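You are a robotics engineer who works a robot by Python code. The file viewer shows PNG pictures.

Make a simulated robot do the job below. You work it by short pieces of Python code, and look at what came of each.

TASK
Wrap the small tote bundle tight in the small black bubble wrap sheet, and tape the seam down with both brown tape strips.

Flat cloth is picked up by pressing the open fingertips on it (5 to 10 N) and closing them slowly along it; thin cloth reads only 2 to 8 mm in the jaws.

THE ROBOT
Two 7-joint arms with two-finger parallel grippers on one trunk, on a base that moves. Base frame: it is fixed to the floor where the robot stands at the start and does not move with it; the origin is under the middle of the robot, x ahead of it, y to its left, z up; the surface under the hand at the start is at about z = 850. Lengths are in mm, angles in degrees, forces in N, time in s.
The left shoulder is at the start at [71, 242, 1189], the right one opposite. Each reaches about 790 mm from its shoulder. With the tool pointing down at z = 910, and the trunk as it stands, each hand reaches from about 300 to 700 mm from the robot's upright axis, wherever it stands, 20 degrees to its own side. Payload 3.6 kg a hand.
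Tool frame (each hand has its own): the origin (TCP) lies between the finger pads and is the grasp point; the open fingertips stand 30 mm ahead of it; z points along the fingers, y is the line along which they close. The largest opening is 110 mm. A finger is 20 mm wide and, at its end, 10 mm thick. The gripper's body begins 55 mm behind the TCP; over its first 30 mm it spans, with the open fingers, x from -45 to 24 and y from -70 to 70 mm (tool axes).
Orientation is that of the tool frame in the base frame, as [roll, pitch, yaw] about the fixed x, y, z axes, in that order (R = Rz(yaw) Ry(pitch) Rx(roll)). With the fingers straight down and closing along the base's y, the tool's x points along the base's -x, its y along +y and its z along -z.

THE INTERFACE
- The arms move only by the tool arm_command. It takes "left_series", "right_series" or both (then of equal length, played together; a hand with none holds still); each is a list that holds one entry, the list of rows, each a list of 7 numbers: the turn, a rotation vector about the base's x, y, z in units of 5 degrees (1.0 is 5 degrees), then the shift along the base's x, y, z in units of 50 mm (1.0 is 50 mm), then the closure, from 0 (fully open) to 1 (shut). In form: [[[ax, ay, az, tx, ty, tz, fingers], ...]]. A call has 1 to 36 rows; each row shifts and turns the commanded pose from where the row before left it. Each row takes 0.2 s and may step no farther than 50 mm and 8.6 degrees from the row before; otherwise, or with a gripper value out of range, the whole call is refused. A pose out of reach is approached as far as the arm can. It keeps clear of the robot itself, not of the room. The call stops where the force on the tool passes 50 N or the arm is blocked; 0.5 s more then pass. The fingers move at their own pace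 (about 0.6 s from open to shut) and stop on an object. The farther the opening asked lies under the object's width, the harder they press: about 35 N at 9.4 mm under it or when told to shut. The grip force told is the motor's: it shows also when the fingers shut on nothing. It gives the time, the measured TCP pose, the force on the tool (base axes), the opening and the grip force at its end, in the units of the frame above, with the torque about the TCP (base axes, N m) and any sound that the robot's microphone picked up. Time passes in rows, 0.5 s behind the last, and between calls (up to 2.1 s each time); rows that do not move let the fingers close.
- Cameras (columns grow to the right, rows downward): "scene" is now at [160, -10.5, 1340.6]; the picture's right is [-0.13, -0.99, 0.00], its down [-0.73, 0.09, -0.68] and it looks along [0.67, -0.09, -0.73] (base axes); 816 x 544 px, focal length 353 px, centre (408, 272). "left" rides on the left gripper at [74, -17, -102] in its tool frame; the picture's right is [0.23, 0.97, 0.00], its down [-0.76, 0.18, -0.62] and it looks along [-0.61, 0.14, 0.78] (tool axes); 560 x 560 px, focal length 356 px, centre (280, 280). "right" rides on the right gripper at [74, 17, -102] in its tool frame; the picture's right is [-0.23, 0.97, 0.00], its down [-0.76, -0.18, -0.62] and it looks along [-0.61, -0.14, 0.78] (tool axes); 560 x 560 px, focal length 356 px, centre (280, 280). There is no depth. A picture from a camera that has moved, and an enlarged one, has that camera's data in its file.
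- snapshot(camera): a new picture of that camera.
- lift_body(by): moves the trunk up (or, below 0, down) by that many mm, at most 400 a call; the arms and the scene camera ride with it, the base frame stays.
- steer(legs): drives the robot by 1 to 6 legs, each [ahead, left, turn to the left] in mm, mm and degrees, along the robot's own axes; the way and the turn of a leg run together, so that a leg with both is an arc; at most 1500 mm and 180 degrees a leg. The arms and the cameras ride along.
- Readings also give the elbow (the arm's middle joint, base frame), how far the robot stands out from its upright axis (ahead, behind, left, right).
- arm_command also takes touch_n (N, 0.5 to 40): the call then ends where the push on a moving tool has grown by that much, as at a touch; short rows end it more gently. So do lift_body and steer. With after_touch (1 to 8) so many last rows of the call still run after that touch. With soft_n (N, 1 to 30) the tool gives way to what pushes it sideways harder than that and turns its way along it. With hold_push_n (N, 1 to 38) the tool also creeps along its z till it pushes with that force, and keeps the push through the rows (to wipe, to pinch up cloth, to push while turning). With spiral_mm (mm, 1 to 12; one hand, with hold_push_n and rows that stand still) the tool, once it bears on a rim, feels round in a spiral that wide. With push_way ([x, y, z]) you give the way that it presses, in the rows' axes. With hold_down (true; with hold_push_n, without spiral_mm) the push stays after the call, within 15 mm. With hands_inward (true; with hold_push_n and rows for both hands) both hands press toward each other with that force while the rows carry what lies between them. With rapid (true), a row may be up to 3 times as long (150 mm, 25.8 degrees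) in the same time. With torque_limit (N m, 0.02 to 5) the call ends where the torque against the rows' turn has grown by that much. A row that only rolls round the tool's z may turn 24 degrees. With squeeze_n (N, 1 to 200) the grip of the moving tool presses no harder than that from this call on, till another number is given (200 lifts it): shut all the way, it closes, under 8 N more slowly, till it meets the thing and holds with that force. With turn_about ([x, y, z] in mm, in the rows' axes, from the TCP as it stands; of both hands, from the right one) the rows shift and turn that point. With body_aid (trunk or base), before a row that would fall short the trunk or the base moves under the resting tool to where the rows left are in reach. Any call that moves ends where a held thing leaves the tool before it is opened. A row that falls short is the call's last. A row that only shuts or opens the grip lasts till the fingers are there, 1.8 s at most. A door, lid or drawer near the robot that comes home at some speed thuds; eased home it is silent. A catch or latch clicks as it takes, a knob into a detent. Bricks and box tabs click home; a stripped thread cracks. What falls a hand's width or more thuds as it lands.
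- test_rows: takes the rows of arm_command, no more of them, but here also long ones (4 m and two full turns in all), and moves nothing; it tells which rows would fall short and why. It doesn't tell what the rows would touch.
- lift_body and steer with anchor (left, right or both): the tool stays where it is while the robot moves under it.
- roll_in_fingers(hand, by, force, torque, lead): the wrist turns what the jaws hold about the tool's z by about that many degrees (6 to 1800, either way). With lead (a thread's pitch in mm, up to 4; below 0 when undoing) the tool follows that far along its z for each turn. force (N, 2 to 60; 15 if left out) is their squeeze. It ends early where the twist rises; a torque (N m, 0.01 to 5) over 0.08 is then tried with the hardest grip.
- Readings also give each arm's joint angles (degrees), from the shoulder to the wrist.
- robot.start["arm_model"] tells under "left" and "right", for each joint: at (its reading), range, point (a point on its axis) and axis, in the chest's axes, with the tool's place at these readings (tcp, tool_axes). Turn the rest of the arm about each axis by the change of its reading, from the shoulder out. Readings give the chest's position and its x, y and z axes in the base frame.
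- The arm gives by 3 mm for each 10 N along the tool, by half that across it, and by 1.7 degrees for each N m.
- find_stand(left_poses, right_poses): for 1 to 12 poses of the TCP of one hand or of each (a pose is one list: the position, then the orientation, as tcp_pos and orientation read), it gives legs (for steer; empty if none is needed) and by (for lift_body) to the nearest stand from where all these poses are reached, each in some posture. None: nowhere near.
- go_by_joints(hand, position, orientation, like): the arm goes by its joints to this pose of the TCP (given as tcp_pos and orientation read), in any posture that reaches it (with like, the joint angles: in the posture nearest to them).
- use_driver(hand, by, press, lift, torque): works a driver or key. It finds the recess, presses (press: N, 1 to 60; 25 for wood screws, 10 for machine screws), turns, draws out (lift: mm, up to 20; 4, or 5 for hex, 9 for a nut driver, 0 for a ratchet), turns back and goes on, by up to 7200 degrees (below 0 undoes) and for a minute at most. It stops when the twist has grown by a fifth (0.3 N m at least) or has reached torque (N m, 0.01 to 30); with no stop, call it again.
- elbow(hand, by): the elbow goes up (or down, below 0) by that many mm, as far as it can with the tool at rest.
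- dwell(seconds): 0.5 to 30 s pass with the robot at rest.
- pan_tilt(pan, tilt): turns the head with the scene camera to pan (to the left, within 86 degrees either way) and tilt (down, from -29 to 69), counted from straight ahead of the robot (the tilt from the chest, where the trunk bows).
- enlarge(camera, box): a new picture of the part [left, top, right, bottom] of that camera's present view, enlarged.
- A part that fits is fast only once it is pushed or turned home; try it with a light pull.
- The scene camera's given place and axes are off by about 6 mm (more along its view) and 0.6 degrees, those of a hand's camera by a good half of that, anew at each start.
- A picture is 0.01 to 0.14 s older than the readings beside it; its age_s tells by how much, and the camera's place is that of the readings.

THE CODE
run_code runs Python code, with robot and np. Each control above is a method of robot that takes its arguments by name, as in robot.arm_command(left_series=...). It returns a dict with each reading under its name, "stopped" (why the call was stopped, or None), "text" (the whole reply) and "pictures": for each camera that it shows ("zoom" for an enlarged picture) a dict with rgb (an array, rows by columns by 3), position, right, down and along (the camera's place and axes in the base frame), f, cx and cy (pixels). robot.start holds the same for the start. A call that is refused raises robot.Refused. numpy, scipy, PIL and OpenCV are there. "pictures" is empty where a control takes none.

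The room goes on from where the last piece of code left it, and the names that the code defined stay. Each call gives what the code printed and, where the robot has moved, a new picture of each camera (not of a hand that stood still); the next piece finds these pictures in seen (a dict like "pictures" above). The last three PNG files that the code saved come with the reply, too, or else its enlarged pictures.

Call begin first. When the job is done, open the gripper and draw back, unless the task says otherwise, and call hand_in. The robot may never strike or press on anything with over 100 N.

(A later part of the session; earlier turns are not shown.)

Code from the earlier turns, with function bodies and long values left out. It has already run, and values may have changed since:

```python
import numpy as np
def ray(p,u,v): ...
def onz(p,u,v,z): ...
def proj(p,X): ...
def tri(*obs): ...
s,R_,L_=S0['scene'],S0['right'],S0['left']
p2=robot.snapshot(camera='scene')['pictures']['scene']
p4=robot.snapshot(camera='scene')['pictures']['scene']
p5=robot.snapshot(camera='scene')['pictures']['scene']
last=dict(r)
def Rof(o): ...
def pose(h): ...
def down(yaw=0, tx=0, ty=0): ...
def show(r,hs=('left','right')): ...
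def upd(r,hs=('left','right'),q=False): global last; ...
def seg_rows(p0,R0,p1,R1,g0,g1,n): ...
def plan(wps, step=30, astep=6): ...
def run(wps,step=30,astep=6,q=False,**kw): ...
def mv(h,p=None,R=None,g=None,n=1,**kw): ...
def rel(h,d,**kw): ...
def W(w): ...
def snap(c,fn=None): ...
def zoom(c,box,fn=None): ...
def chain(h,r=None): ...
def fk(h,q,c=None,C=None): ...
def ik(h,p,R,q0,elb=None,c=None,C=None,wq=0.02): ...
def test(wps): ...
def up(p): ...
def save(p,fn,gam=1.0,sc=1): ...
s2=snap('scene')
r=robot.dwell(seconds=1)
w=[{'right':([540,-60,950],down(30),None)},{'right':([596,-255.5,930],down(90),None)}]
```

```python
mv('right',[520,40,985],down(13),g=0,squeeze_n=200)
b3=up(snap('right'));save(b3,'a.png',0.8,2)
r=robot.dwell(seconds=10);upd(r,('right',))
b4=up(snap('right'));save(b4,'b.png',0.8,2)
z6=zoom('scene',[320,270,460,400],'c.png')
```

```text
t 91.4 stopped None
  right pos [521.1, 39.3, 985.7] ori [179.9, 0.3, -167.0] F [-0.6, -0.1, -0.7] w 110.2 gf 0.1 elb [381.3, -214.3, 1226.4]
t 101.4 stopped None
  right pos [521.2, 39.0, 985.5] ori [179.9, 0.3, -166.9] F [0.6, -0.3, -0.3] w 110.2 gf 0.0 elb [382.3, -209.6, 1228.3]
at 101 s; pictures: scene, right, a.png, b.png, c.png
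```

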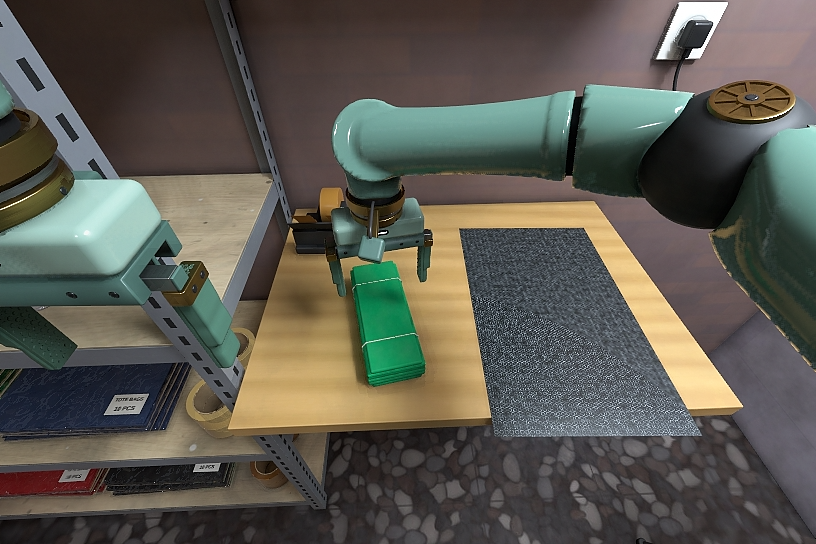

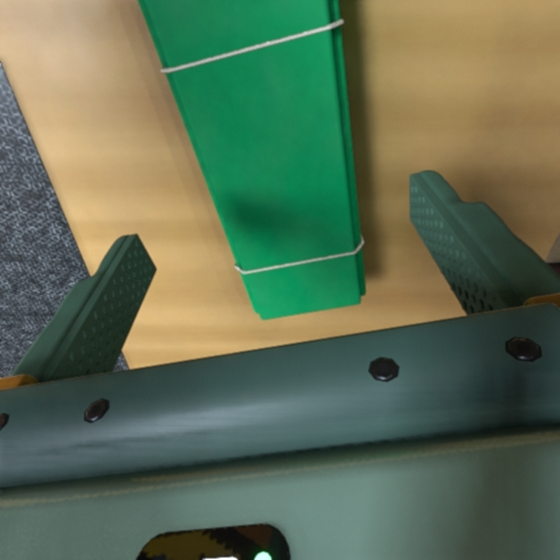

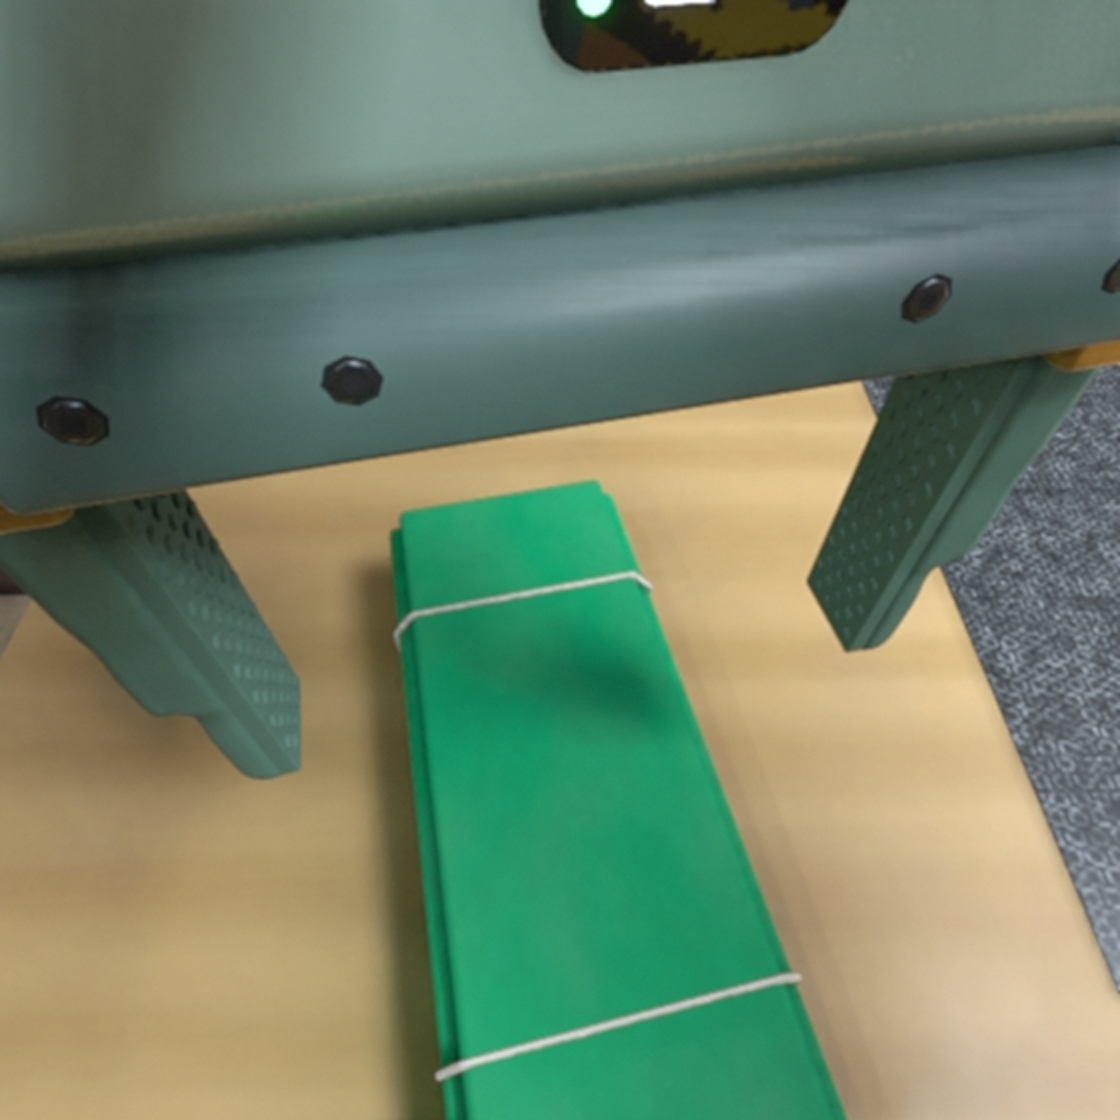

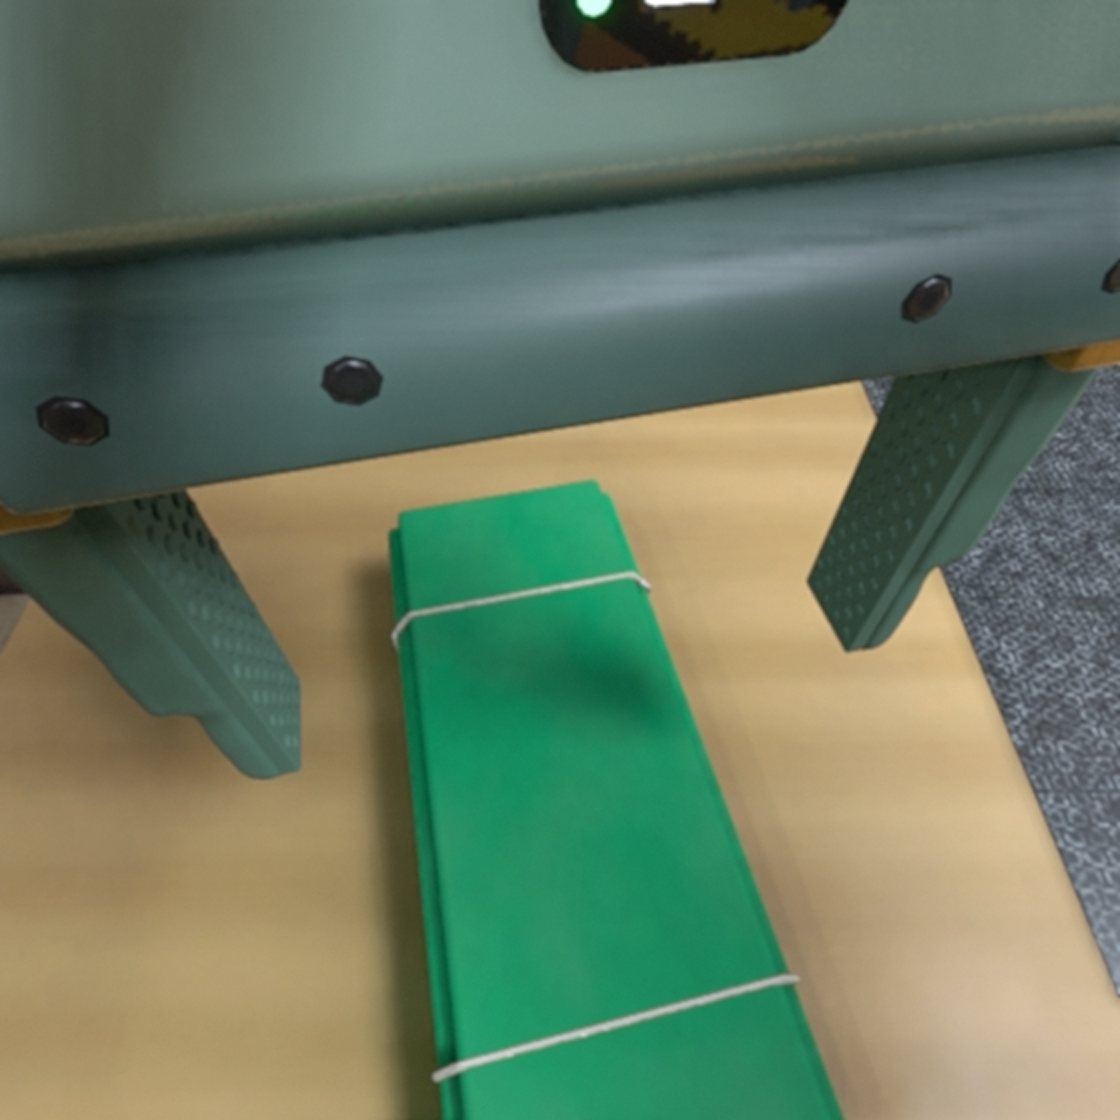

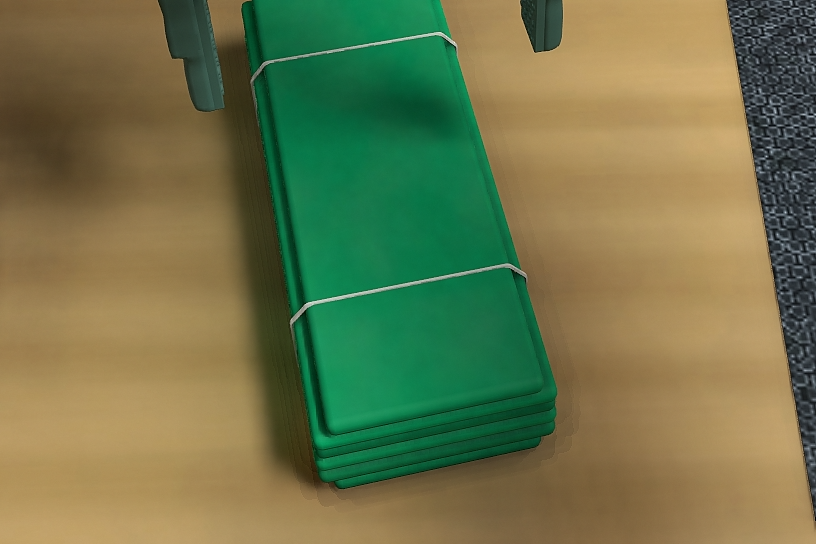

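```python
pts={}
for n,a,z in [('farL',(393,637),887),('farR',(649,587),887),('nearL',(434,1077),887),('nearR',(798,979),887),('endL',(400,513),896),('endR',(596,481),896)]:
    pts[n]=onz(b4,a[0]/2,a[1]/2,z);print(n,pts[n])
print(np.linalg.norm(pts['farL']-pts['farR']),np.linalg.norm(pts['nearL']-pts['nearR']))
c=(pts['farL']+pts['farR']+pts['nearL']+pts['nearR'])/4;d=pts['farL']+pts['farR']-pts['nearL']-pts['nearR'];print(c,np.degrees(np.arctan2(d[1],d[0])))
print(tri((z6,308,304),(b4,456/2,1066/2)),tri((z6,507,265),(b4,781/2,976/2)),tri((z6,266,63),(b4,411/2,614/2)),tri((z6,440,34),(b4,635/2,575/2)))
```

```text
farL [573.3  92.8 887. ]
farR [593.8   6.3 887. ]
nearL [455.1  66.3 887. ]
nearR [474.4 -20.7 887. ]
endL [620.8  95.5 896. ]
endR [637.1  23.7 896. ]
88.9307413982283 89.0254431285818
[524.2  36.2 887. ] 12.684069419503967
(array([456.3,  60.4, 900.8]), [0.6, 0.6]) (array([471.8, -10.4, 903.6]), [1.8, 1.8]) (array([581.5,  88.7, 889.2]), [1.2, 1.2]) (array([576.5,  15.7, 914.3]), [1.7, 1.7])
at 101 s; pictures: none, as the robot has not moved
```

```python
q=last['right_joint angles'];print(q)
for yaw in (90,0,-90):
  for ty in (-50,-70):
    x,P,e,a=ik('right',np.array([335,-380,850.]),down(yaw,ty=ty),q);print(yaw,ty,x,P[3],P[5],e,a)
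print(test([{'right':([420,-300,1000],down(60),0)},{'right':([300,-380,920],down(90,ty=-60),0)},{'right':([300,-380,855],down(90,ty=-70),0)},{'right':([335,-380,850],down(90,ty=-70),0)}]))
```

```text
[107.8, -0.4, -106.4, 69.2, 132.7, -93.4, 81.6]
90 -50 [  77.6   93.8 -129.1  136.   -14.2  -53.3   32.2] [  67.4 -554.7 1168. ] [ 189.5 -380.   972.1] 0.0 0.0
90 -70 [  78.8   83.3 -146.   128.2  -38.8  -80.9   67.4] [ 113.7 -549.9 1145.3] [ 156.5 -380.   914.9] 0.0 0.0
0 -50 [  83.8   94.2 -135.   136.   -14.   -53.   121.3] [  64.8 -554.6 1166.4] [ 189.5 -379.9  972.1] 0.0 0.0
0 -70 [  78.8   83.3 -146.   128.2  -38.8  -80.9  157.4] [ 113.7 -549.9 1145.3] [ 156.5 -379.9  914.9] 0.0 0.0
-90 -50 [ 108.2  109.9 -146.   136.6   10.1  -36.5  171. ] [ -13.  -540.9 1146.5] [ 194.8 -404.6  998. ] 20.8 5.5
-90 -70 [ 110.5  122.9 -146.   135.   -11.2  -18.8  171. ] [ -74.7 -512.9 1129.7] [ 164.2 -427.   990.6] 51.3 12.7
right hand would fall short: row 4, 5, 6, 7 (row 4: joint 4 at its end (1 is at the shoulder); short by 47.0 mm and 19.0 degrees; another posture of the arm reaches the last pose; with body_aid the robot looks for a place from which the rows are in reach)
False
at 101 s; pictures: scene
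```

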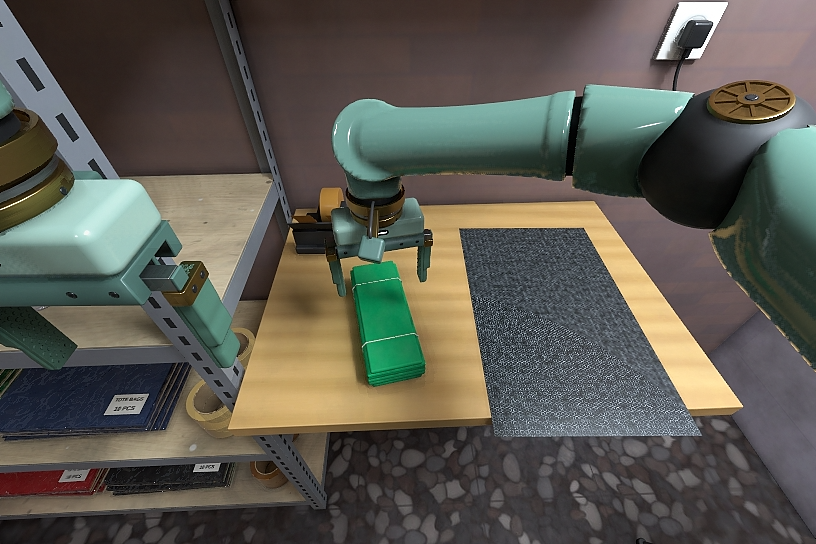

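```python
w=[{'right':([570,-255,930],down(0),0)},{'right':([570,-255,892],down(0),0)}]
if test(w): run(w)
r=rel('right',[0,0,-20],step=2,touch_n=4)
r=rel('right',[-70,0,0],step=5,hold_push_n=4)
z7=zoom('scene',[440,280,740,520]);save(z7,'a.png',0.7)
```

```text
t 104.5 stopped None
  right pos [567.0, -255.4, 893.4] ori [180.0, -0.6, -179.9] F [0.5, -0.7, -0.2] w 110.2 gf 0.1 elb [339.7, -406.0, 1174.5]
t 106.6 stopped stopped in row 8 (right hand): the force on the tool changed by as much as was asked; the commanded pose now lies on the row's line, as far along as the tool got
  right pos [569.5, -256.3, 883.0] ori [-179.9, -0.5, -179.9] F [0.1, 0.1, 1.1] w 110.2 gf 0.0 elb [340.8, -403.5, 1173.6]
t 109.8 stopped None
  right pos [498.4, -256.3, 882.2] ori [180.0, -0.3, -179.9] F [0.7, -0.7, 3.9] w 110.2 gf 0.0 elb [312.4, -444.5, 1182.2]
at 110 s; pictures: scene, right, a.png
```

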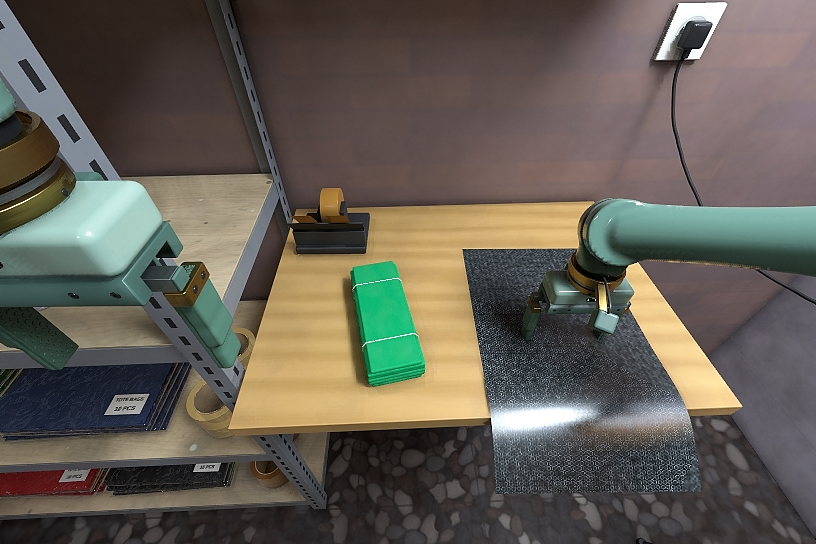

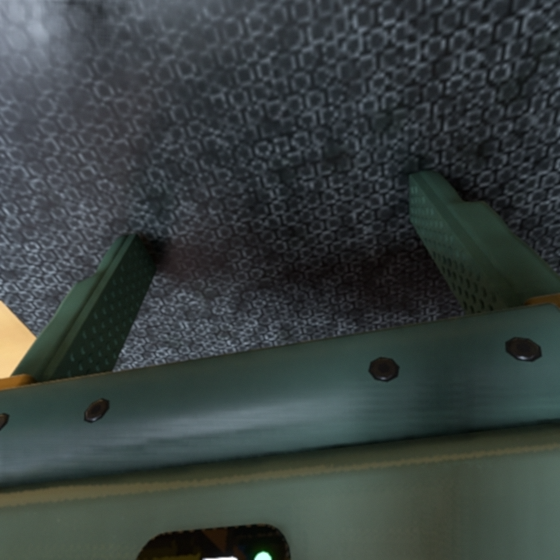

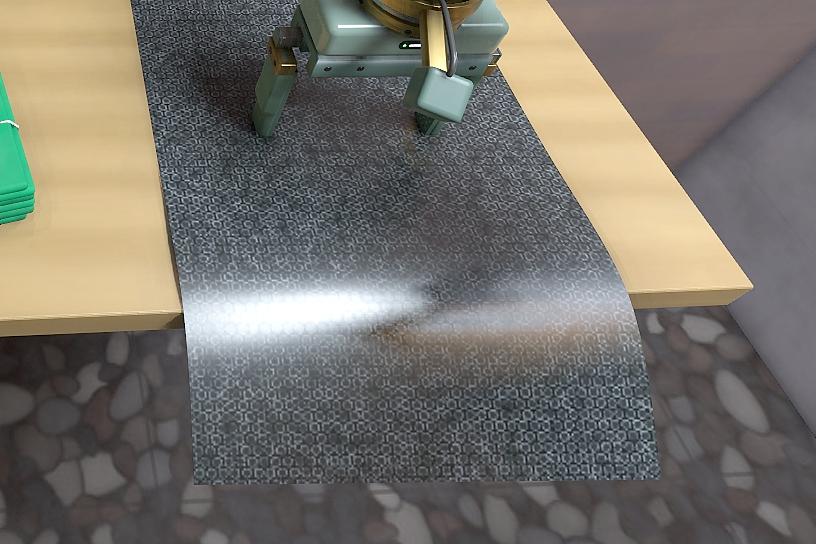

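```python
def ony(p,u,v,y):
    o,d=ray(p,u,v); return o+d*(y-o[1])/d[1]
def onx(p,u,v,x):
    o,d=ray(p,u,v); return o+d*(x-o[0])/d[0]
for a in [(661,479),(650,400),(640,335),(628,295),(612,258),(590,220),(560,172)]: print(ony(z7,*a,-396))
print(ony(z7,193,485,-116))
r=rel('right',[110,0,0],step=6,hold_push_n=4)
z8=zoom('scene',[440,200,740,450]);save(z8,'a.png',0.7)
```

```text
[ 289.8 -396.   795.6]
[ 325.7 -396.   820.3]
[ 356.4 -396.   840.4]
[ 377.7 -396.   848.7]
[ 400.1 -396.   852.7]
[ 426.7 -396.   852.6]
[ 464.5 -396.   850.5]
[ 285.8 -116.   801. ]
t 114.0 stopped None
  right pos [608.2, -255.5, 882.1] ori [-180.0, -0.5, 180.0] F [-1.5, 0.0, 6.9] w 110.2 gf 0.0 elb [355.8, -367.7, 1157.8]
at 114 s; pictures: scene, right, a.png
```

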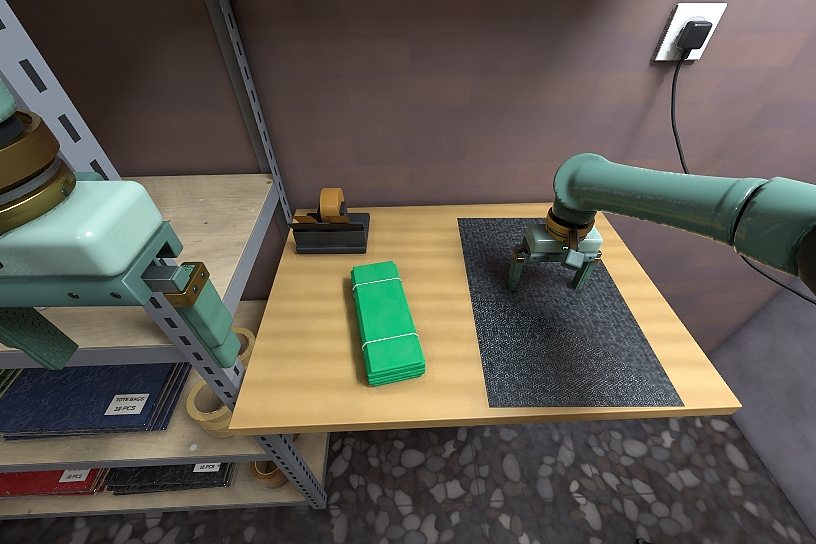

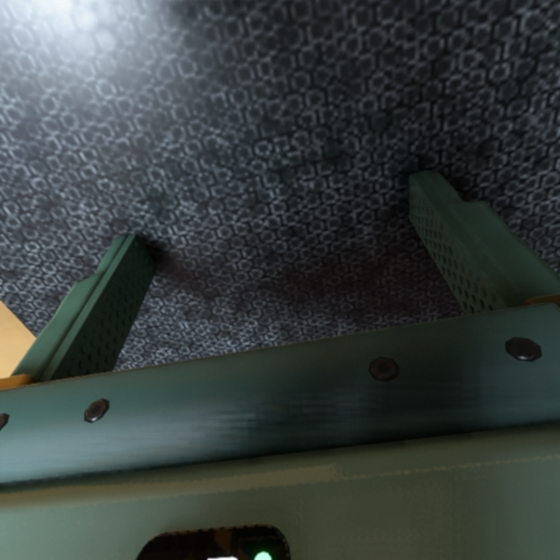

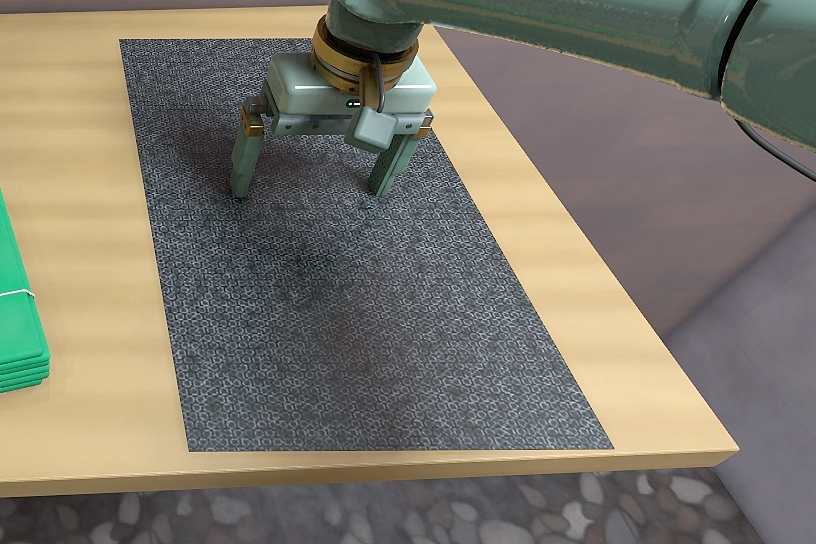

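```python
rel('right',[0,0,50],step=15)
mv('right',[480,-200,1000],down(0))
print('wall',onz(s,548,176,850),onz(s,250,205,850))
print('plug',onx(p2,311,116,880),onx(s2,695,35,880),tri((p2,311,116),(s2,695,35)))
print('tripod hub',tri((p2,590,452),(p5,715,278)))
print('lamp back',tri((p4,412,163),(p2,703,147)))
print('softbox',tri((p4,466,148),(p2,805,133)))
for x0 in (-200,-300,-400): print(onx(p4,626,351,x0),onx(p4,815,100,x0))
r=robot.pan_tilt(pan=-55,tilt=40);p6=snap('scene','a.png')
r=robot.pan_tilt(pan=-86,tilt=55);p7=snap('scene','b.png')
r=robot.pan_tilt(pan=0,tilt=45)
```

```text
t 115.2 stopped None
  right pos [608.5, -257.3, 930.3] ori [179.9, -0.4, -179.9] F [-0.2, 0.4, 0.6] w 110.2 gf 0.1 elb [355.9, -378.2, 1181.1]
t 116.9 stopped None
  right pos [480.8, -199.5, 1000.6] ori [180.0, 0.2, 179.6] F [0.0, -0.1, 0.3] w 110.2 gf 0.2 elb [316.5, -427.1, 1247.7]
wall [ 895.4 -461.4  850. ] [864.8 266.8 850. ]
plug [ 880.  -500.6 1195.9] [ 880.  -494.7 1198.7] (array([ 921.8, -524.5, 1188.6]), [1.9, 1.9])
tripod hub (array([ 143.7, -333. , 1000.1]), [2.0, 2.0])
lamp back (array([ 226.6, -891.7, 1182.1]), [0.6, 0.6])
softbox (array([ 111.1, -913.8, 1217.9]), [3.3, 3.3])
[-200.  -617.9  939.6] [-200.  -498.1 1343.2]
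[-300.  -796.1  794. ] [-300.  -635.6 1334.9]
[-400.  -974.4  648.4] [-400.  -773.1 1326.6]
at 122 s; pictures: scene, right, a.png, b.png
```

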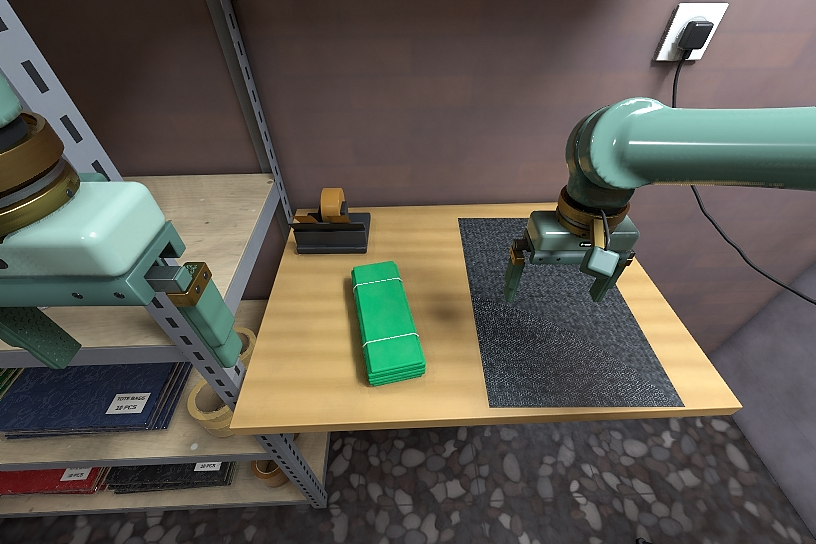

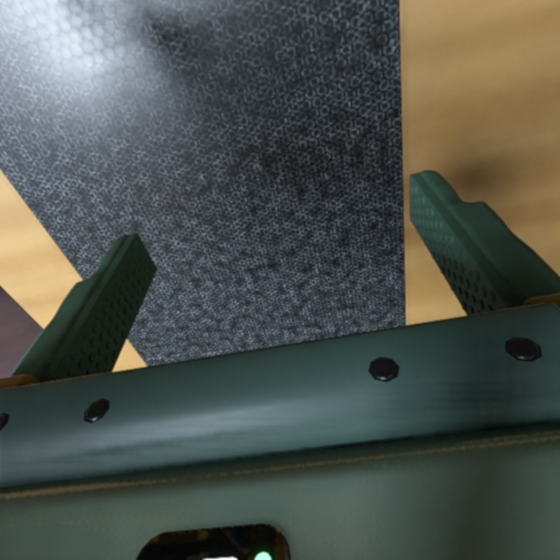

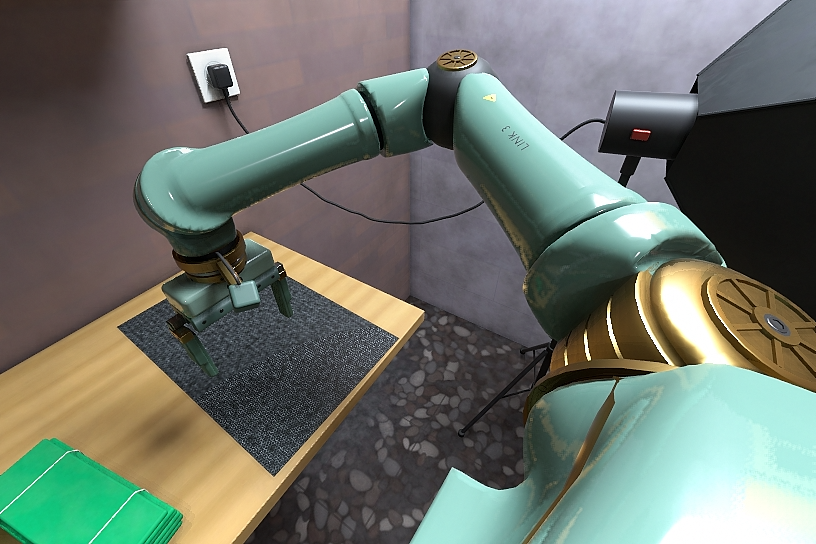

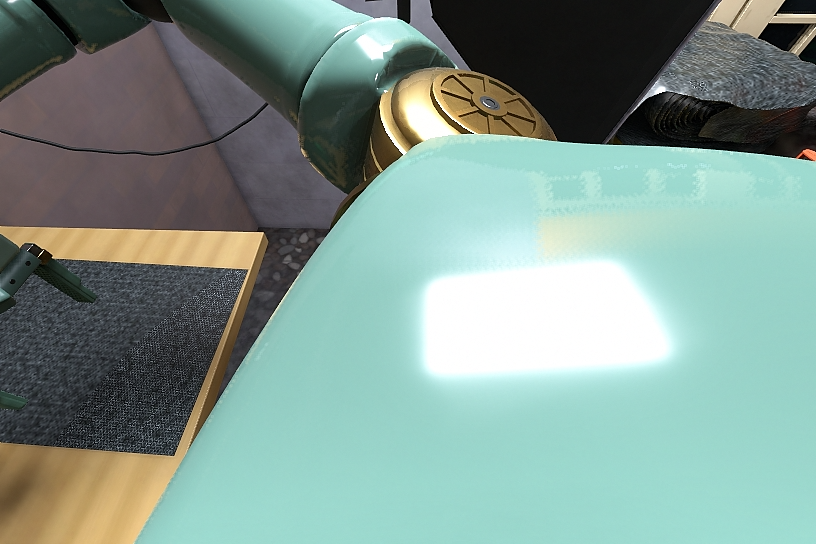

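```python
def seg_rows(p0,R0,p1,R1,g0,g1,n):
    dv=(R1*R0.inv()).as_rotvec(degrees=True)/n; dp=(p1-p0)/n
    m=int(max(1,min(n,abs(g1-g0)*110//4)))   # closure steps of 4 mm or more
    return [list(dv/5)+list(dp/50)+[float(np.clip(g0+(g1-g0)*min(i+1,m)/m,0,1))] for i in range(n)]
def still(hs=('left','right'),t=0.8):
    return upd(robot.dwell(seconds=t),hs)
mv('right',[524,40,960],down(13),g=1)
mv('right',[524,40,942],down(13))
r=rel('right',[0,0,-25],step=1.5,touch_n=3)
still(('right',))
za=zoom('scene',[340,300,450,400],'a.png')
for i in range(3):
    r=robot.arm_command(right_series=[[[0,0,0,0,0,-2/50,1]]+[[0,0,0,0,0,0,1]]*4]);upd(r,('right',))
zb=zoom('scene',[340,300,450,400],'b.png')
rel('right',[0,0,45],step=10)
```

```text
t 124.1 stopped None
  right pos [524.6, 40.4, 959.7] ori [-180.0, -0.2, -166.8] F [0.1, 0.6, -0.2] w 0.0 gf 26.3 elb [383.2, -202.7, 1207.2]
t 124.6 stopped None
  right pos [525.0, 41.6, 942.8] ori [-180.0, -0.1, -166.8] F [0.1, -0.4, -0.3] w 0.0 gf 26.6 elb [381.3, -205.0, 1194.0]
t 127.4 stopped stopped in row 12 (right hand): the force on the tool changed by as much as was asked; the commanded pose now lies on the row's line, as far along as the tool got
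  right pos [524.2, 41.2, 927.8] ori [-180.0, -0.1, -166.8] F [0.6, 0.3, 0.1] w 0.0 gf 26.2 elb [382.3, -204.2, 1185.7]
t 128.2 stopped None
  right pos [523.1, 40.6, 927.9] ori [-180.0, 0.0, -166.9] F [-1.1, -0.1, 0.9] w 0.0 gf 26.0 elb [382.3, -204.2, 1185.7]
t 129.3 stopped None
  right pos [522.6, 40.0, 927.4] ori [-180.0, -0.1, -166.9] F [0.0, -0.3, 0.9] w 0.0 gf 26.6 elb [384.3, -204.9, 1181.1]
t 130.4 stopped None
  right pos [523.4, 40.6, 924.9] ori [-180.0, 0.0, -167.0] F [-0.5, -1.7, 3.9] w 0.0 gf 25.9 elb [383.2, -204.5, 1182.3]
t 131.5 stopped None
  right pos [522.0, 39.2, 921.6] ori [-180.0, -0.1, -167.0] F [-0.8, -1.3, 3.3] w 0.0 gf 26.4 elb [382.0, -202.4, 1182.9]
t 132.9 stopped None
  right pos [520.7, 41.2, 964.8] ori [179.9, 0.0, -166.9] F [-0.5, -0.5, -0.8] w 0.0 gf 26.4 elb [380.3, -209.0, 1206.2]
at 133 s; pictures: scene, right, a.png, b.png
```

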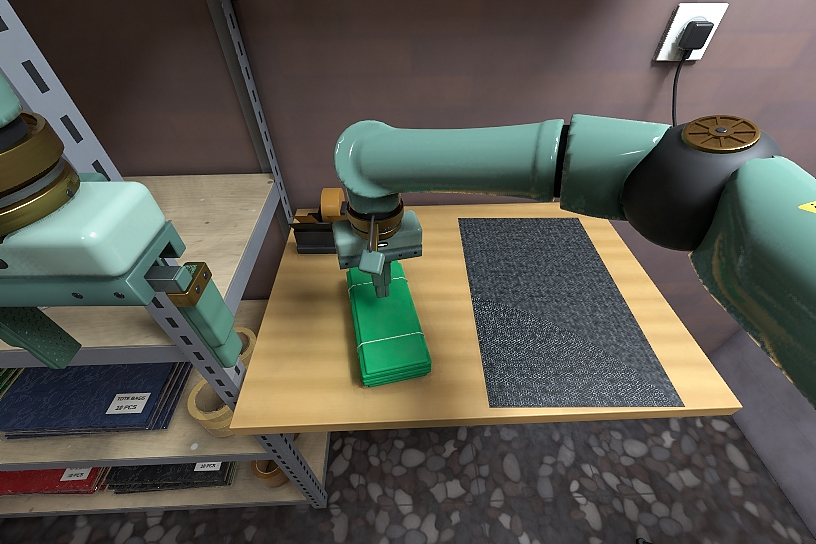

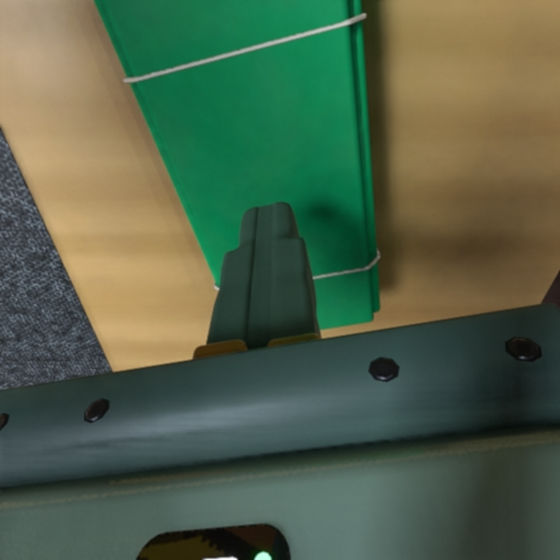

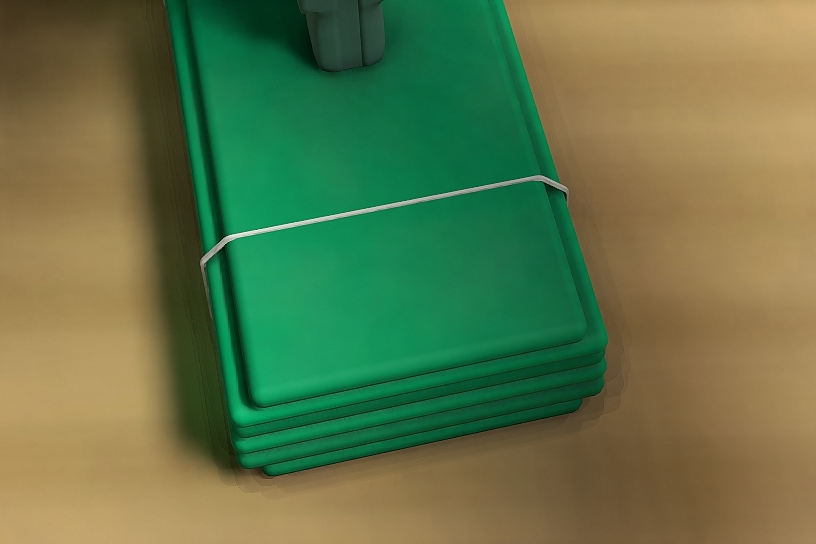

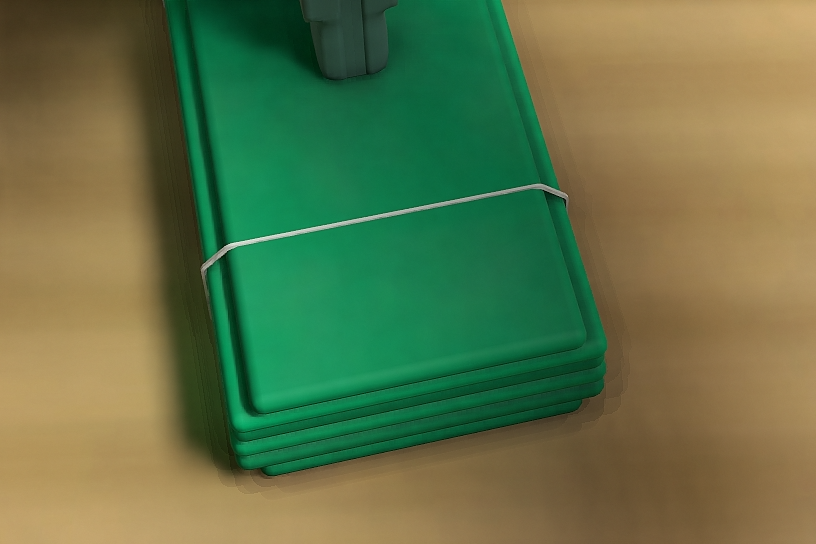

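```python
mv('right',[521,40,975],down(13),g=0)
b5=up(snap('right'));save(b5,'a.png',0.8,2)
```

```text
t 133.9 stopped None
  right pos [522.9, 38.2, 976.4] ori [-179.7, 0.0, -167.3] F [0.8, 0.3, 0.7] w 110.2 gf 0.1 elb [383.5, -205.9, 1213.5]
at 134 s; pictures: scene, right, a.png
```

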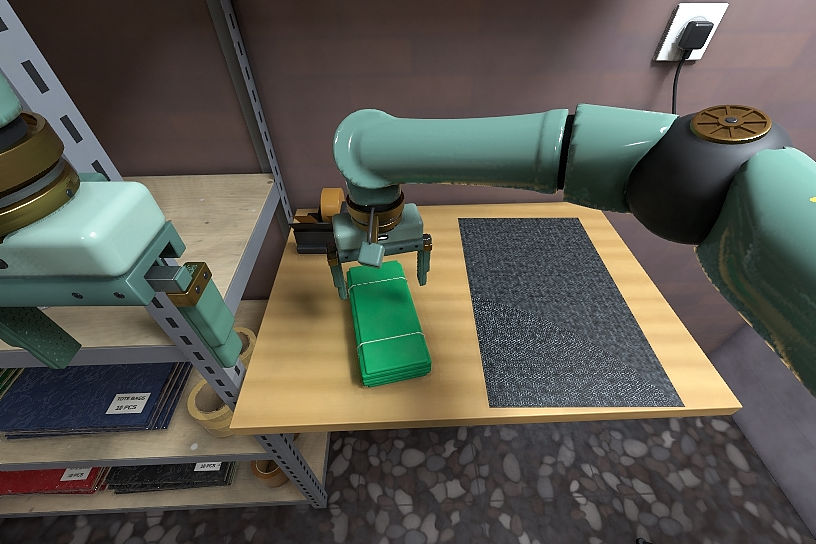

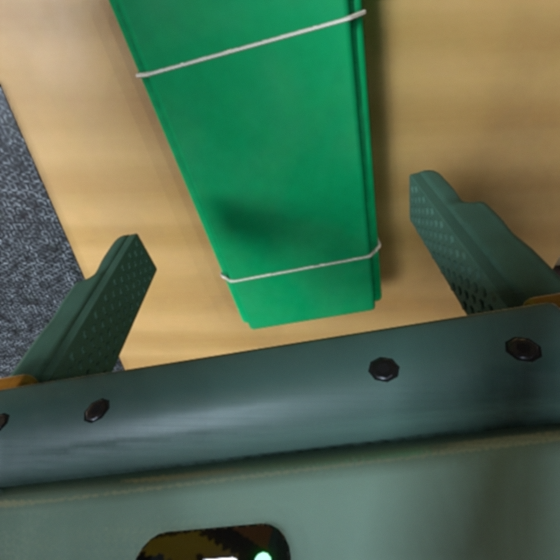

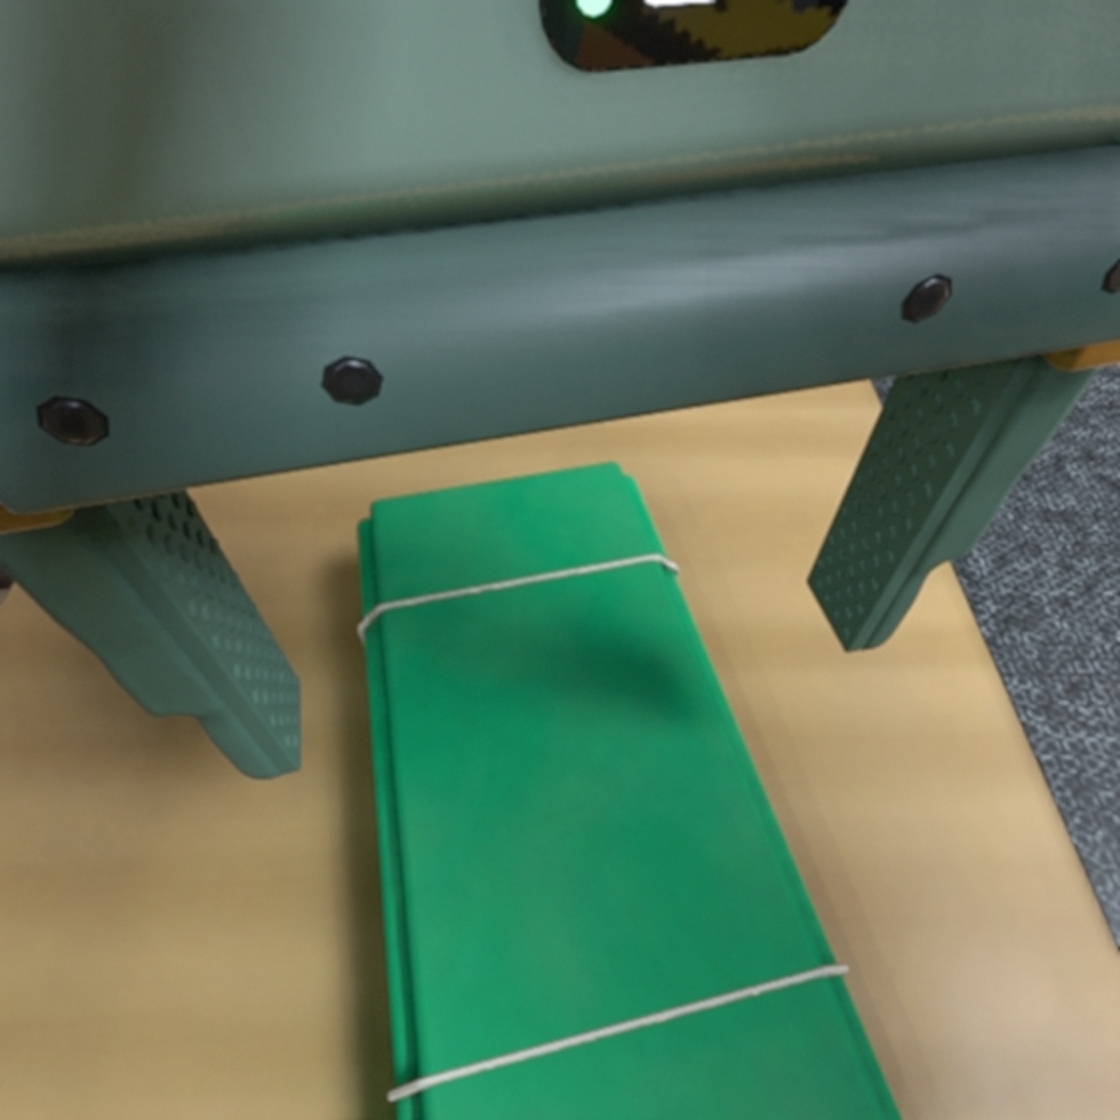

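```python
pts={}
for n,a,z in [('farL',(360,632),887),('farR',(678,569),887),('nearL',(389,1098),887),('nearR',(848,969),887),('endL',(372,502),896),('endR',(619,462),896)]:
    pts[n]=onz(b5,a[0]/2,a[1]/2,z)
print(np.linalg.norm(pts['farL']-pts['farR']),np.linalg.norm(pts['nearL']-pts['nearR']))
c=(pts['farL']+pts['farR']+pts['nearL']+pts['nearR'])/4;d=pts['farL']+pts['farR']-pts['nearL']-pts['nearR'];yaw=np.degrees(np.arctan2(d[1],d[0]));print(c,yaw)
u=d/np.linalg.norm(d);v=np.array([-u[1],u[0],0]);cb=c+4.0*v+1.5*u;print(cb)
for n,a in dict(fl=(120,40),nl=(189,451),nr=(614,448)).items(): print(n,onz(z8,*a,851))
mv('right',[cb[0],cb[1],945],down(yaw),step=12)
mv('right',[cb[0],cb[1],935],down(yaw),step=4)
r=mv('right',[cb[0],cb[1],886],down(yaw),step=5,touch_n=5)
```

```text
106.4436961753211 107.06449714457467
[523.8  34.8 887. ] 12.577945944874912
[524.4  39.  887. ]
fl [ 828.4 -115.9  851. ]
nl [ 381.2 -115.7  851. ]
nr [ 382.8 -394.2  851. ]
t 134.9 stopped None
  right pos [524.3, 40.0, 946.0] ori [179.8, -0.1, -167.2] F [-0.3, 0.3, -0.5] w 110.2 gf 0.0 elb [383.1, -208.0, 1195.9]
t 135.8 stopped None
  right pos [525.1, 38.2, 934.2] ori [179.9, 0.4, -167.2] F [0.0, -0.5, 0.3] w 110.2 gf 0.0 elb [385.8, -206.3, 1189.7]
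t 138.2 stopped None
  right pos [523.1, 40.6, 885.7] ori [-179.9, -0.4, -167.7] F [0.2, 0.5, 0.0] w 110.2 gf 0.0 elb [380.1, -197.1, 1155.2]
at 138 s; pictures: scene, right
```

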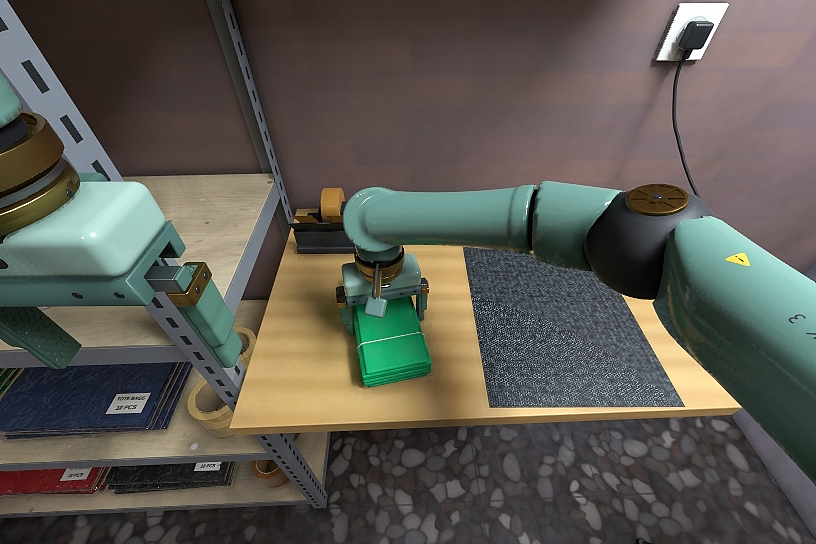

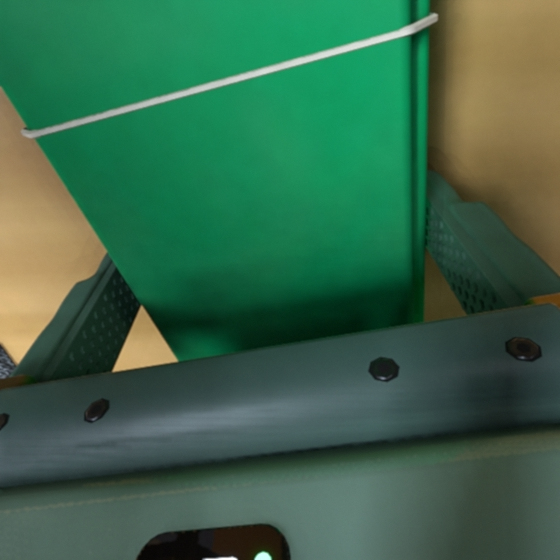

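```python
mv('right',g=W(74),n=4)
still(('right',),1.2)
rel('right',[0,0,25],step=8)
w=[{'right':([530,-100,911],down(45),None)},{'right':([534.5,-255,911],down(90.2),None)}]
if test(w): run(w,step=15,astep=4)
z5=zoom('scene',[440,210,740,450],'a.png')
```

```text
t 139.9 stopped None
  right pos [523.2, 41.0, 886.0] ori [-179.9, -0.4, -167.6] F [0.0, -0.4, 0.6] w 76.7 gf 10.5 elb [378.9, -196.2, 1156.9]
t 141.1 stopped None
  right pos [523.2, 41.1, 886.0] ori [-179.9, -0.4, -167.6] F [0.1, 0.2, 0.1] w 76.7 gf 9.7 elb [378.9, -196.2, 1156.9]
t 142.3 stopped None
  right pos [524.7, 39.9, 911.0] ori [-179.9, -0.4, -167.6] F [0.2, -0.4, -1.4] w 76.1 gf 8.5 elb [382.6, -203.8, 1174.3]
t 147.2 stopped None
  right pos [531.9, -254.7, 910.7] ori [-179.9, 0.1, -89.8] F [-0.5, 0.0, -1.7] w 76.1 gf 8.8 elb [313.7, -435.8, 1153.5]
at 147 s; pictures: scene, right, a.png
```

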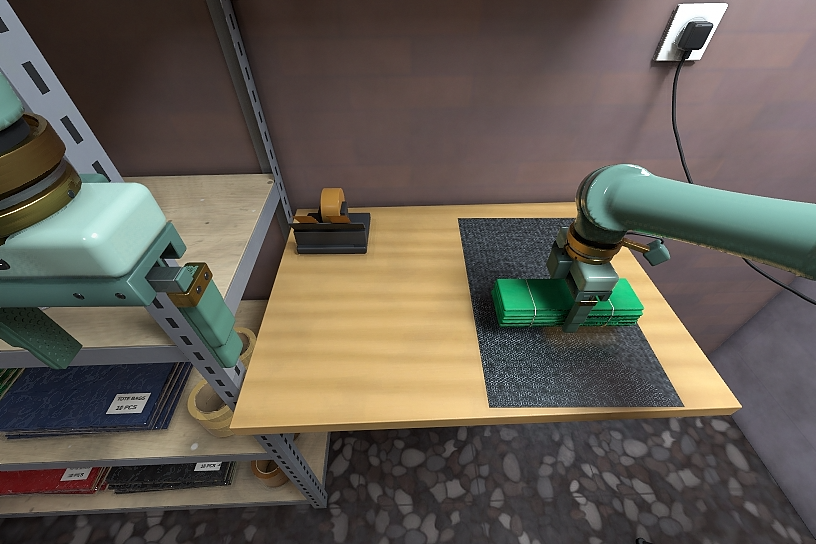

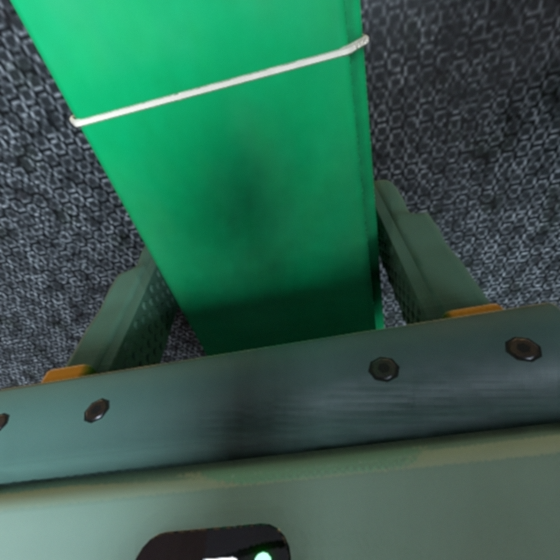

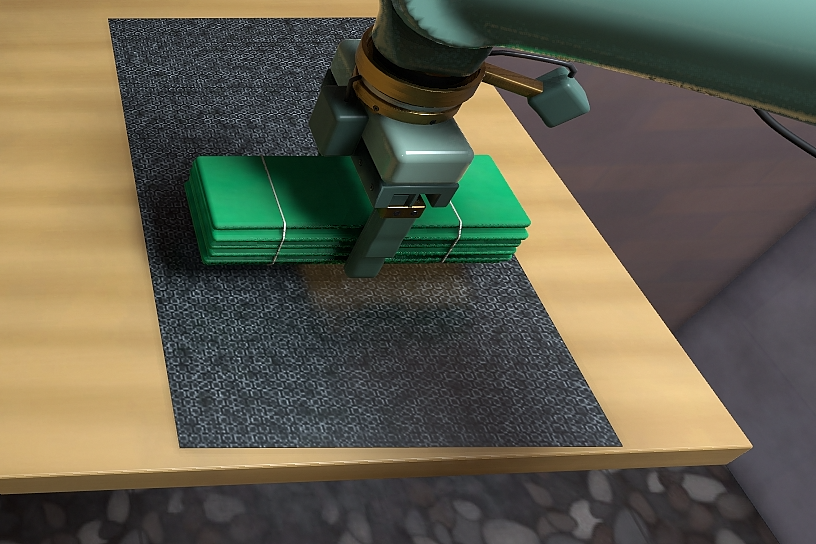

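```python
mv('right',[544.5,-255.5,895],down(90.2),step=6)
r=mv('right',[544.5,-255.5,886],down(90.2),step=1.5,touch_n=3)
mv('right',g=0,n=9)
still(('right',),1.5)
rel('right',[0,0,70],step=10)
z5=zoom('scene',[440,210,740,450],'a.png')
```

```text
t 148.4 stopped None
  right pos [544.4, -255.0, 896.7] ori [-179.9, 0.0, -89.9] F [-0.7, -0.6, -1.3] w 76.1 gf 9.0 elb [319.4, -428.3, 1144.0]
t 150.6 stopped stopped in row 8 (right hand): the force on the tool changed by as much as was asked; the commanded pose now lies on the row's line, as far along as the tool got
  right pos [545.4, -256.7, 889.2] ori [-179.8, -0.1, -89.9] F [0.3, -0.5, -0.7] w 76.1 gf 9.2 elb [320.2, -427.5, 1139.7]
t 152.8 stopped None
  right pos [545.8, -257.2, 889.0] ori [179.9, -0.2, -90.0] F [0.3, 0.8, -0.1] w 110.3 gf 0.0 elb [319.1, -429.8, 1140.0]
t 154.3 stopped None
  right pos [545.8, -257.0, 889.0] ori [179.9, -0.2, -90.0] F [-0.3, 0.2, -0.1] w 110.3 gf 0.0 elb [319.1, -429.8, 1140.0]
t 156.0 stopped None
  right pos [545.8, -256.1, 958.8] ori [180.0, -0.1, -90.0] F [0.6, 0.0, 0.0] w 110.3 gf 0.0 elb [319.9, -436.8, 1174.2]
at 156 s; pictures: scene, right, a.png
```

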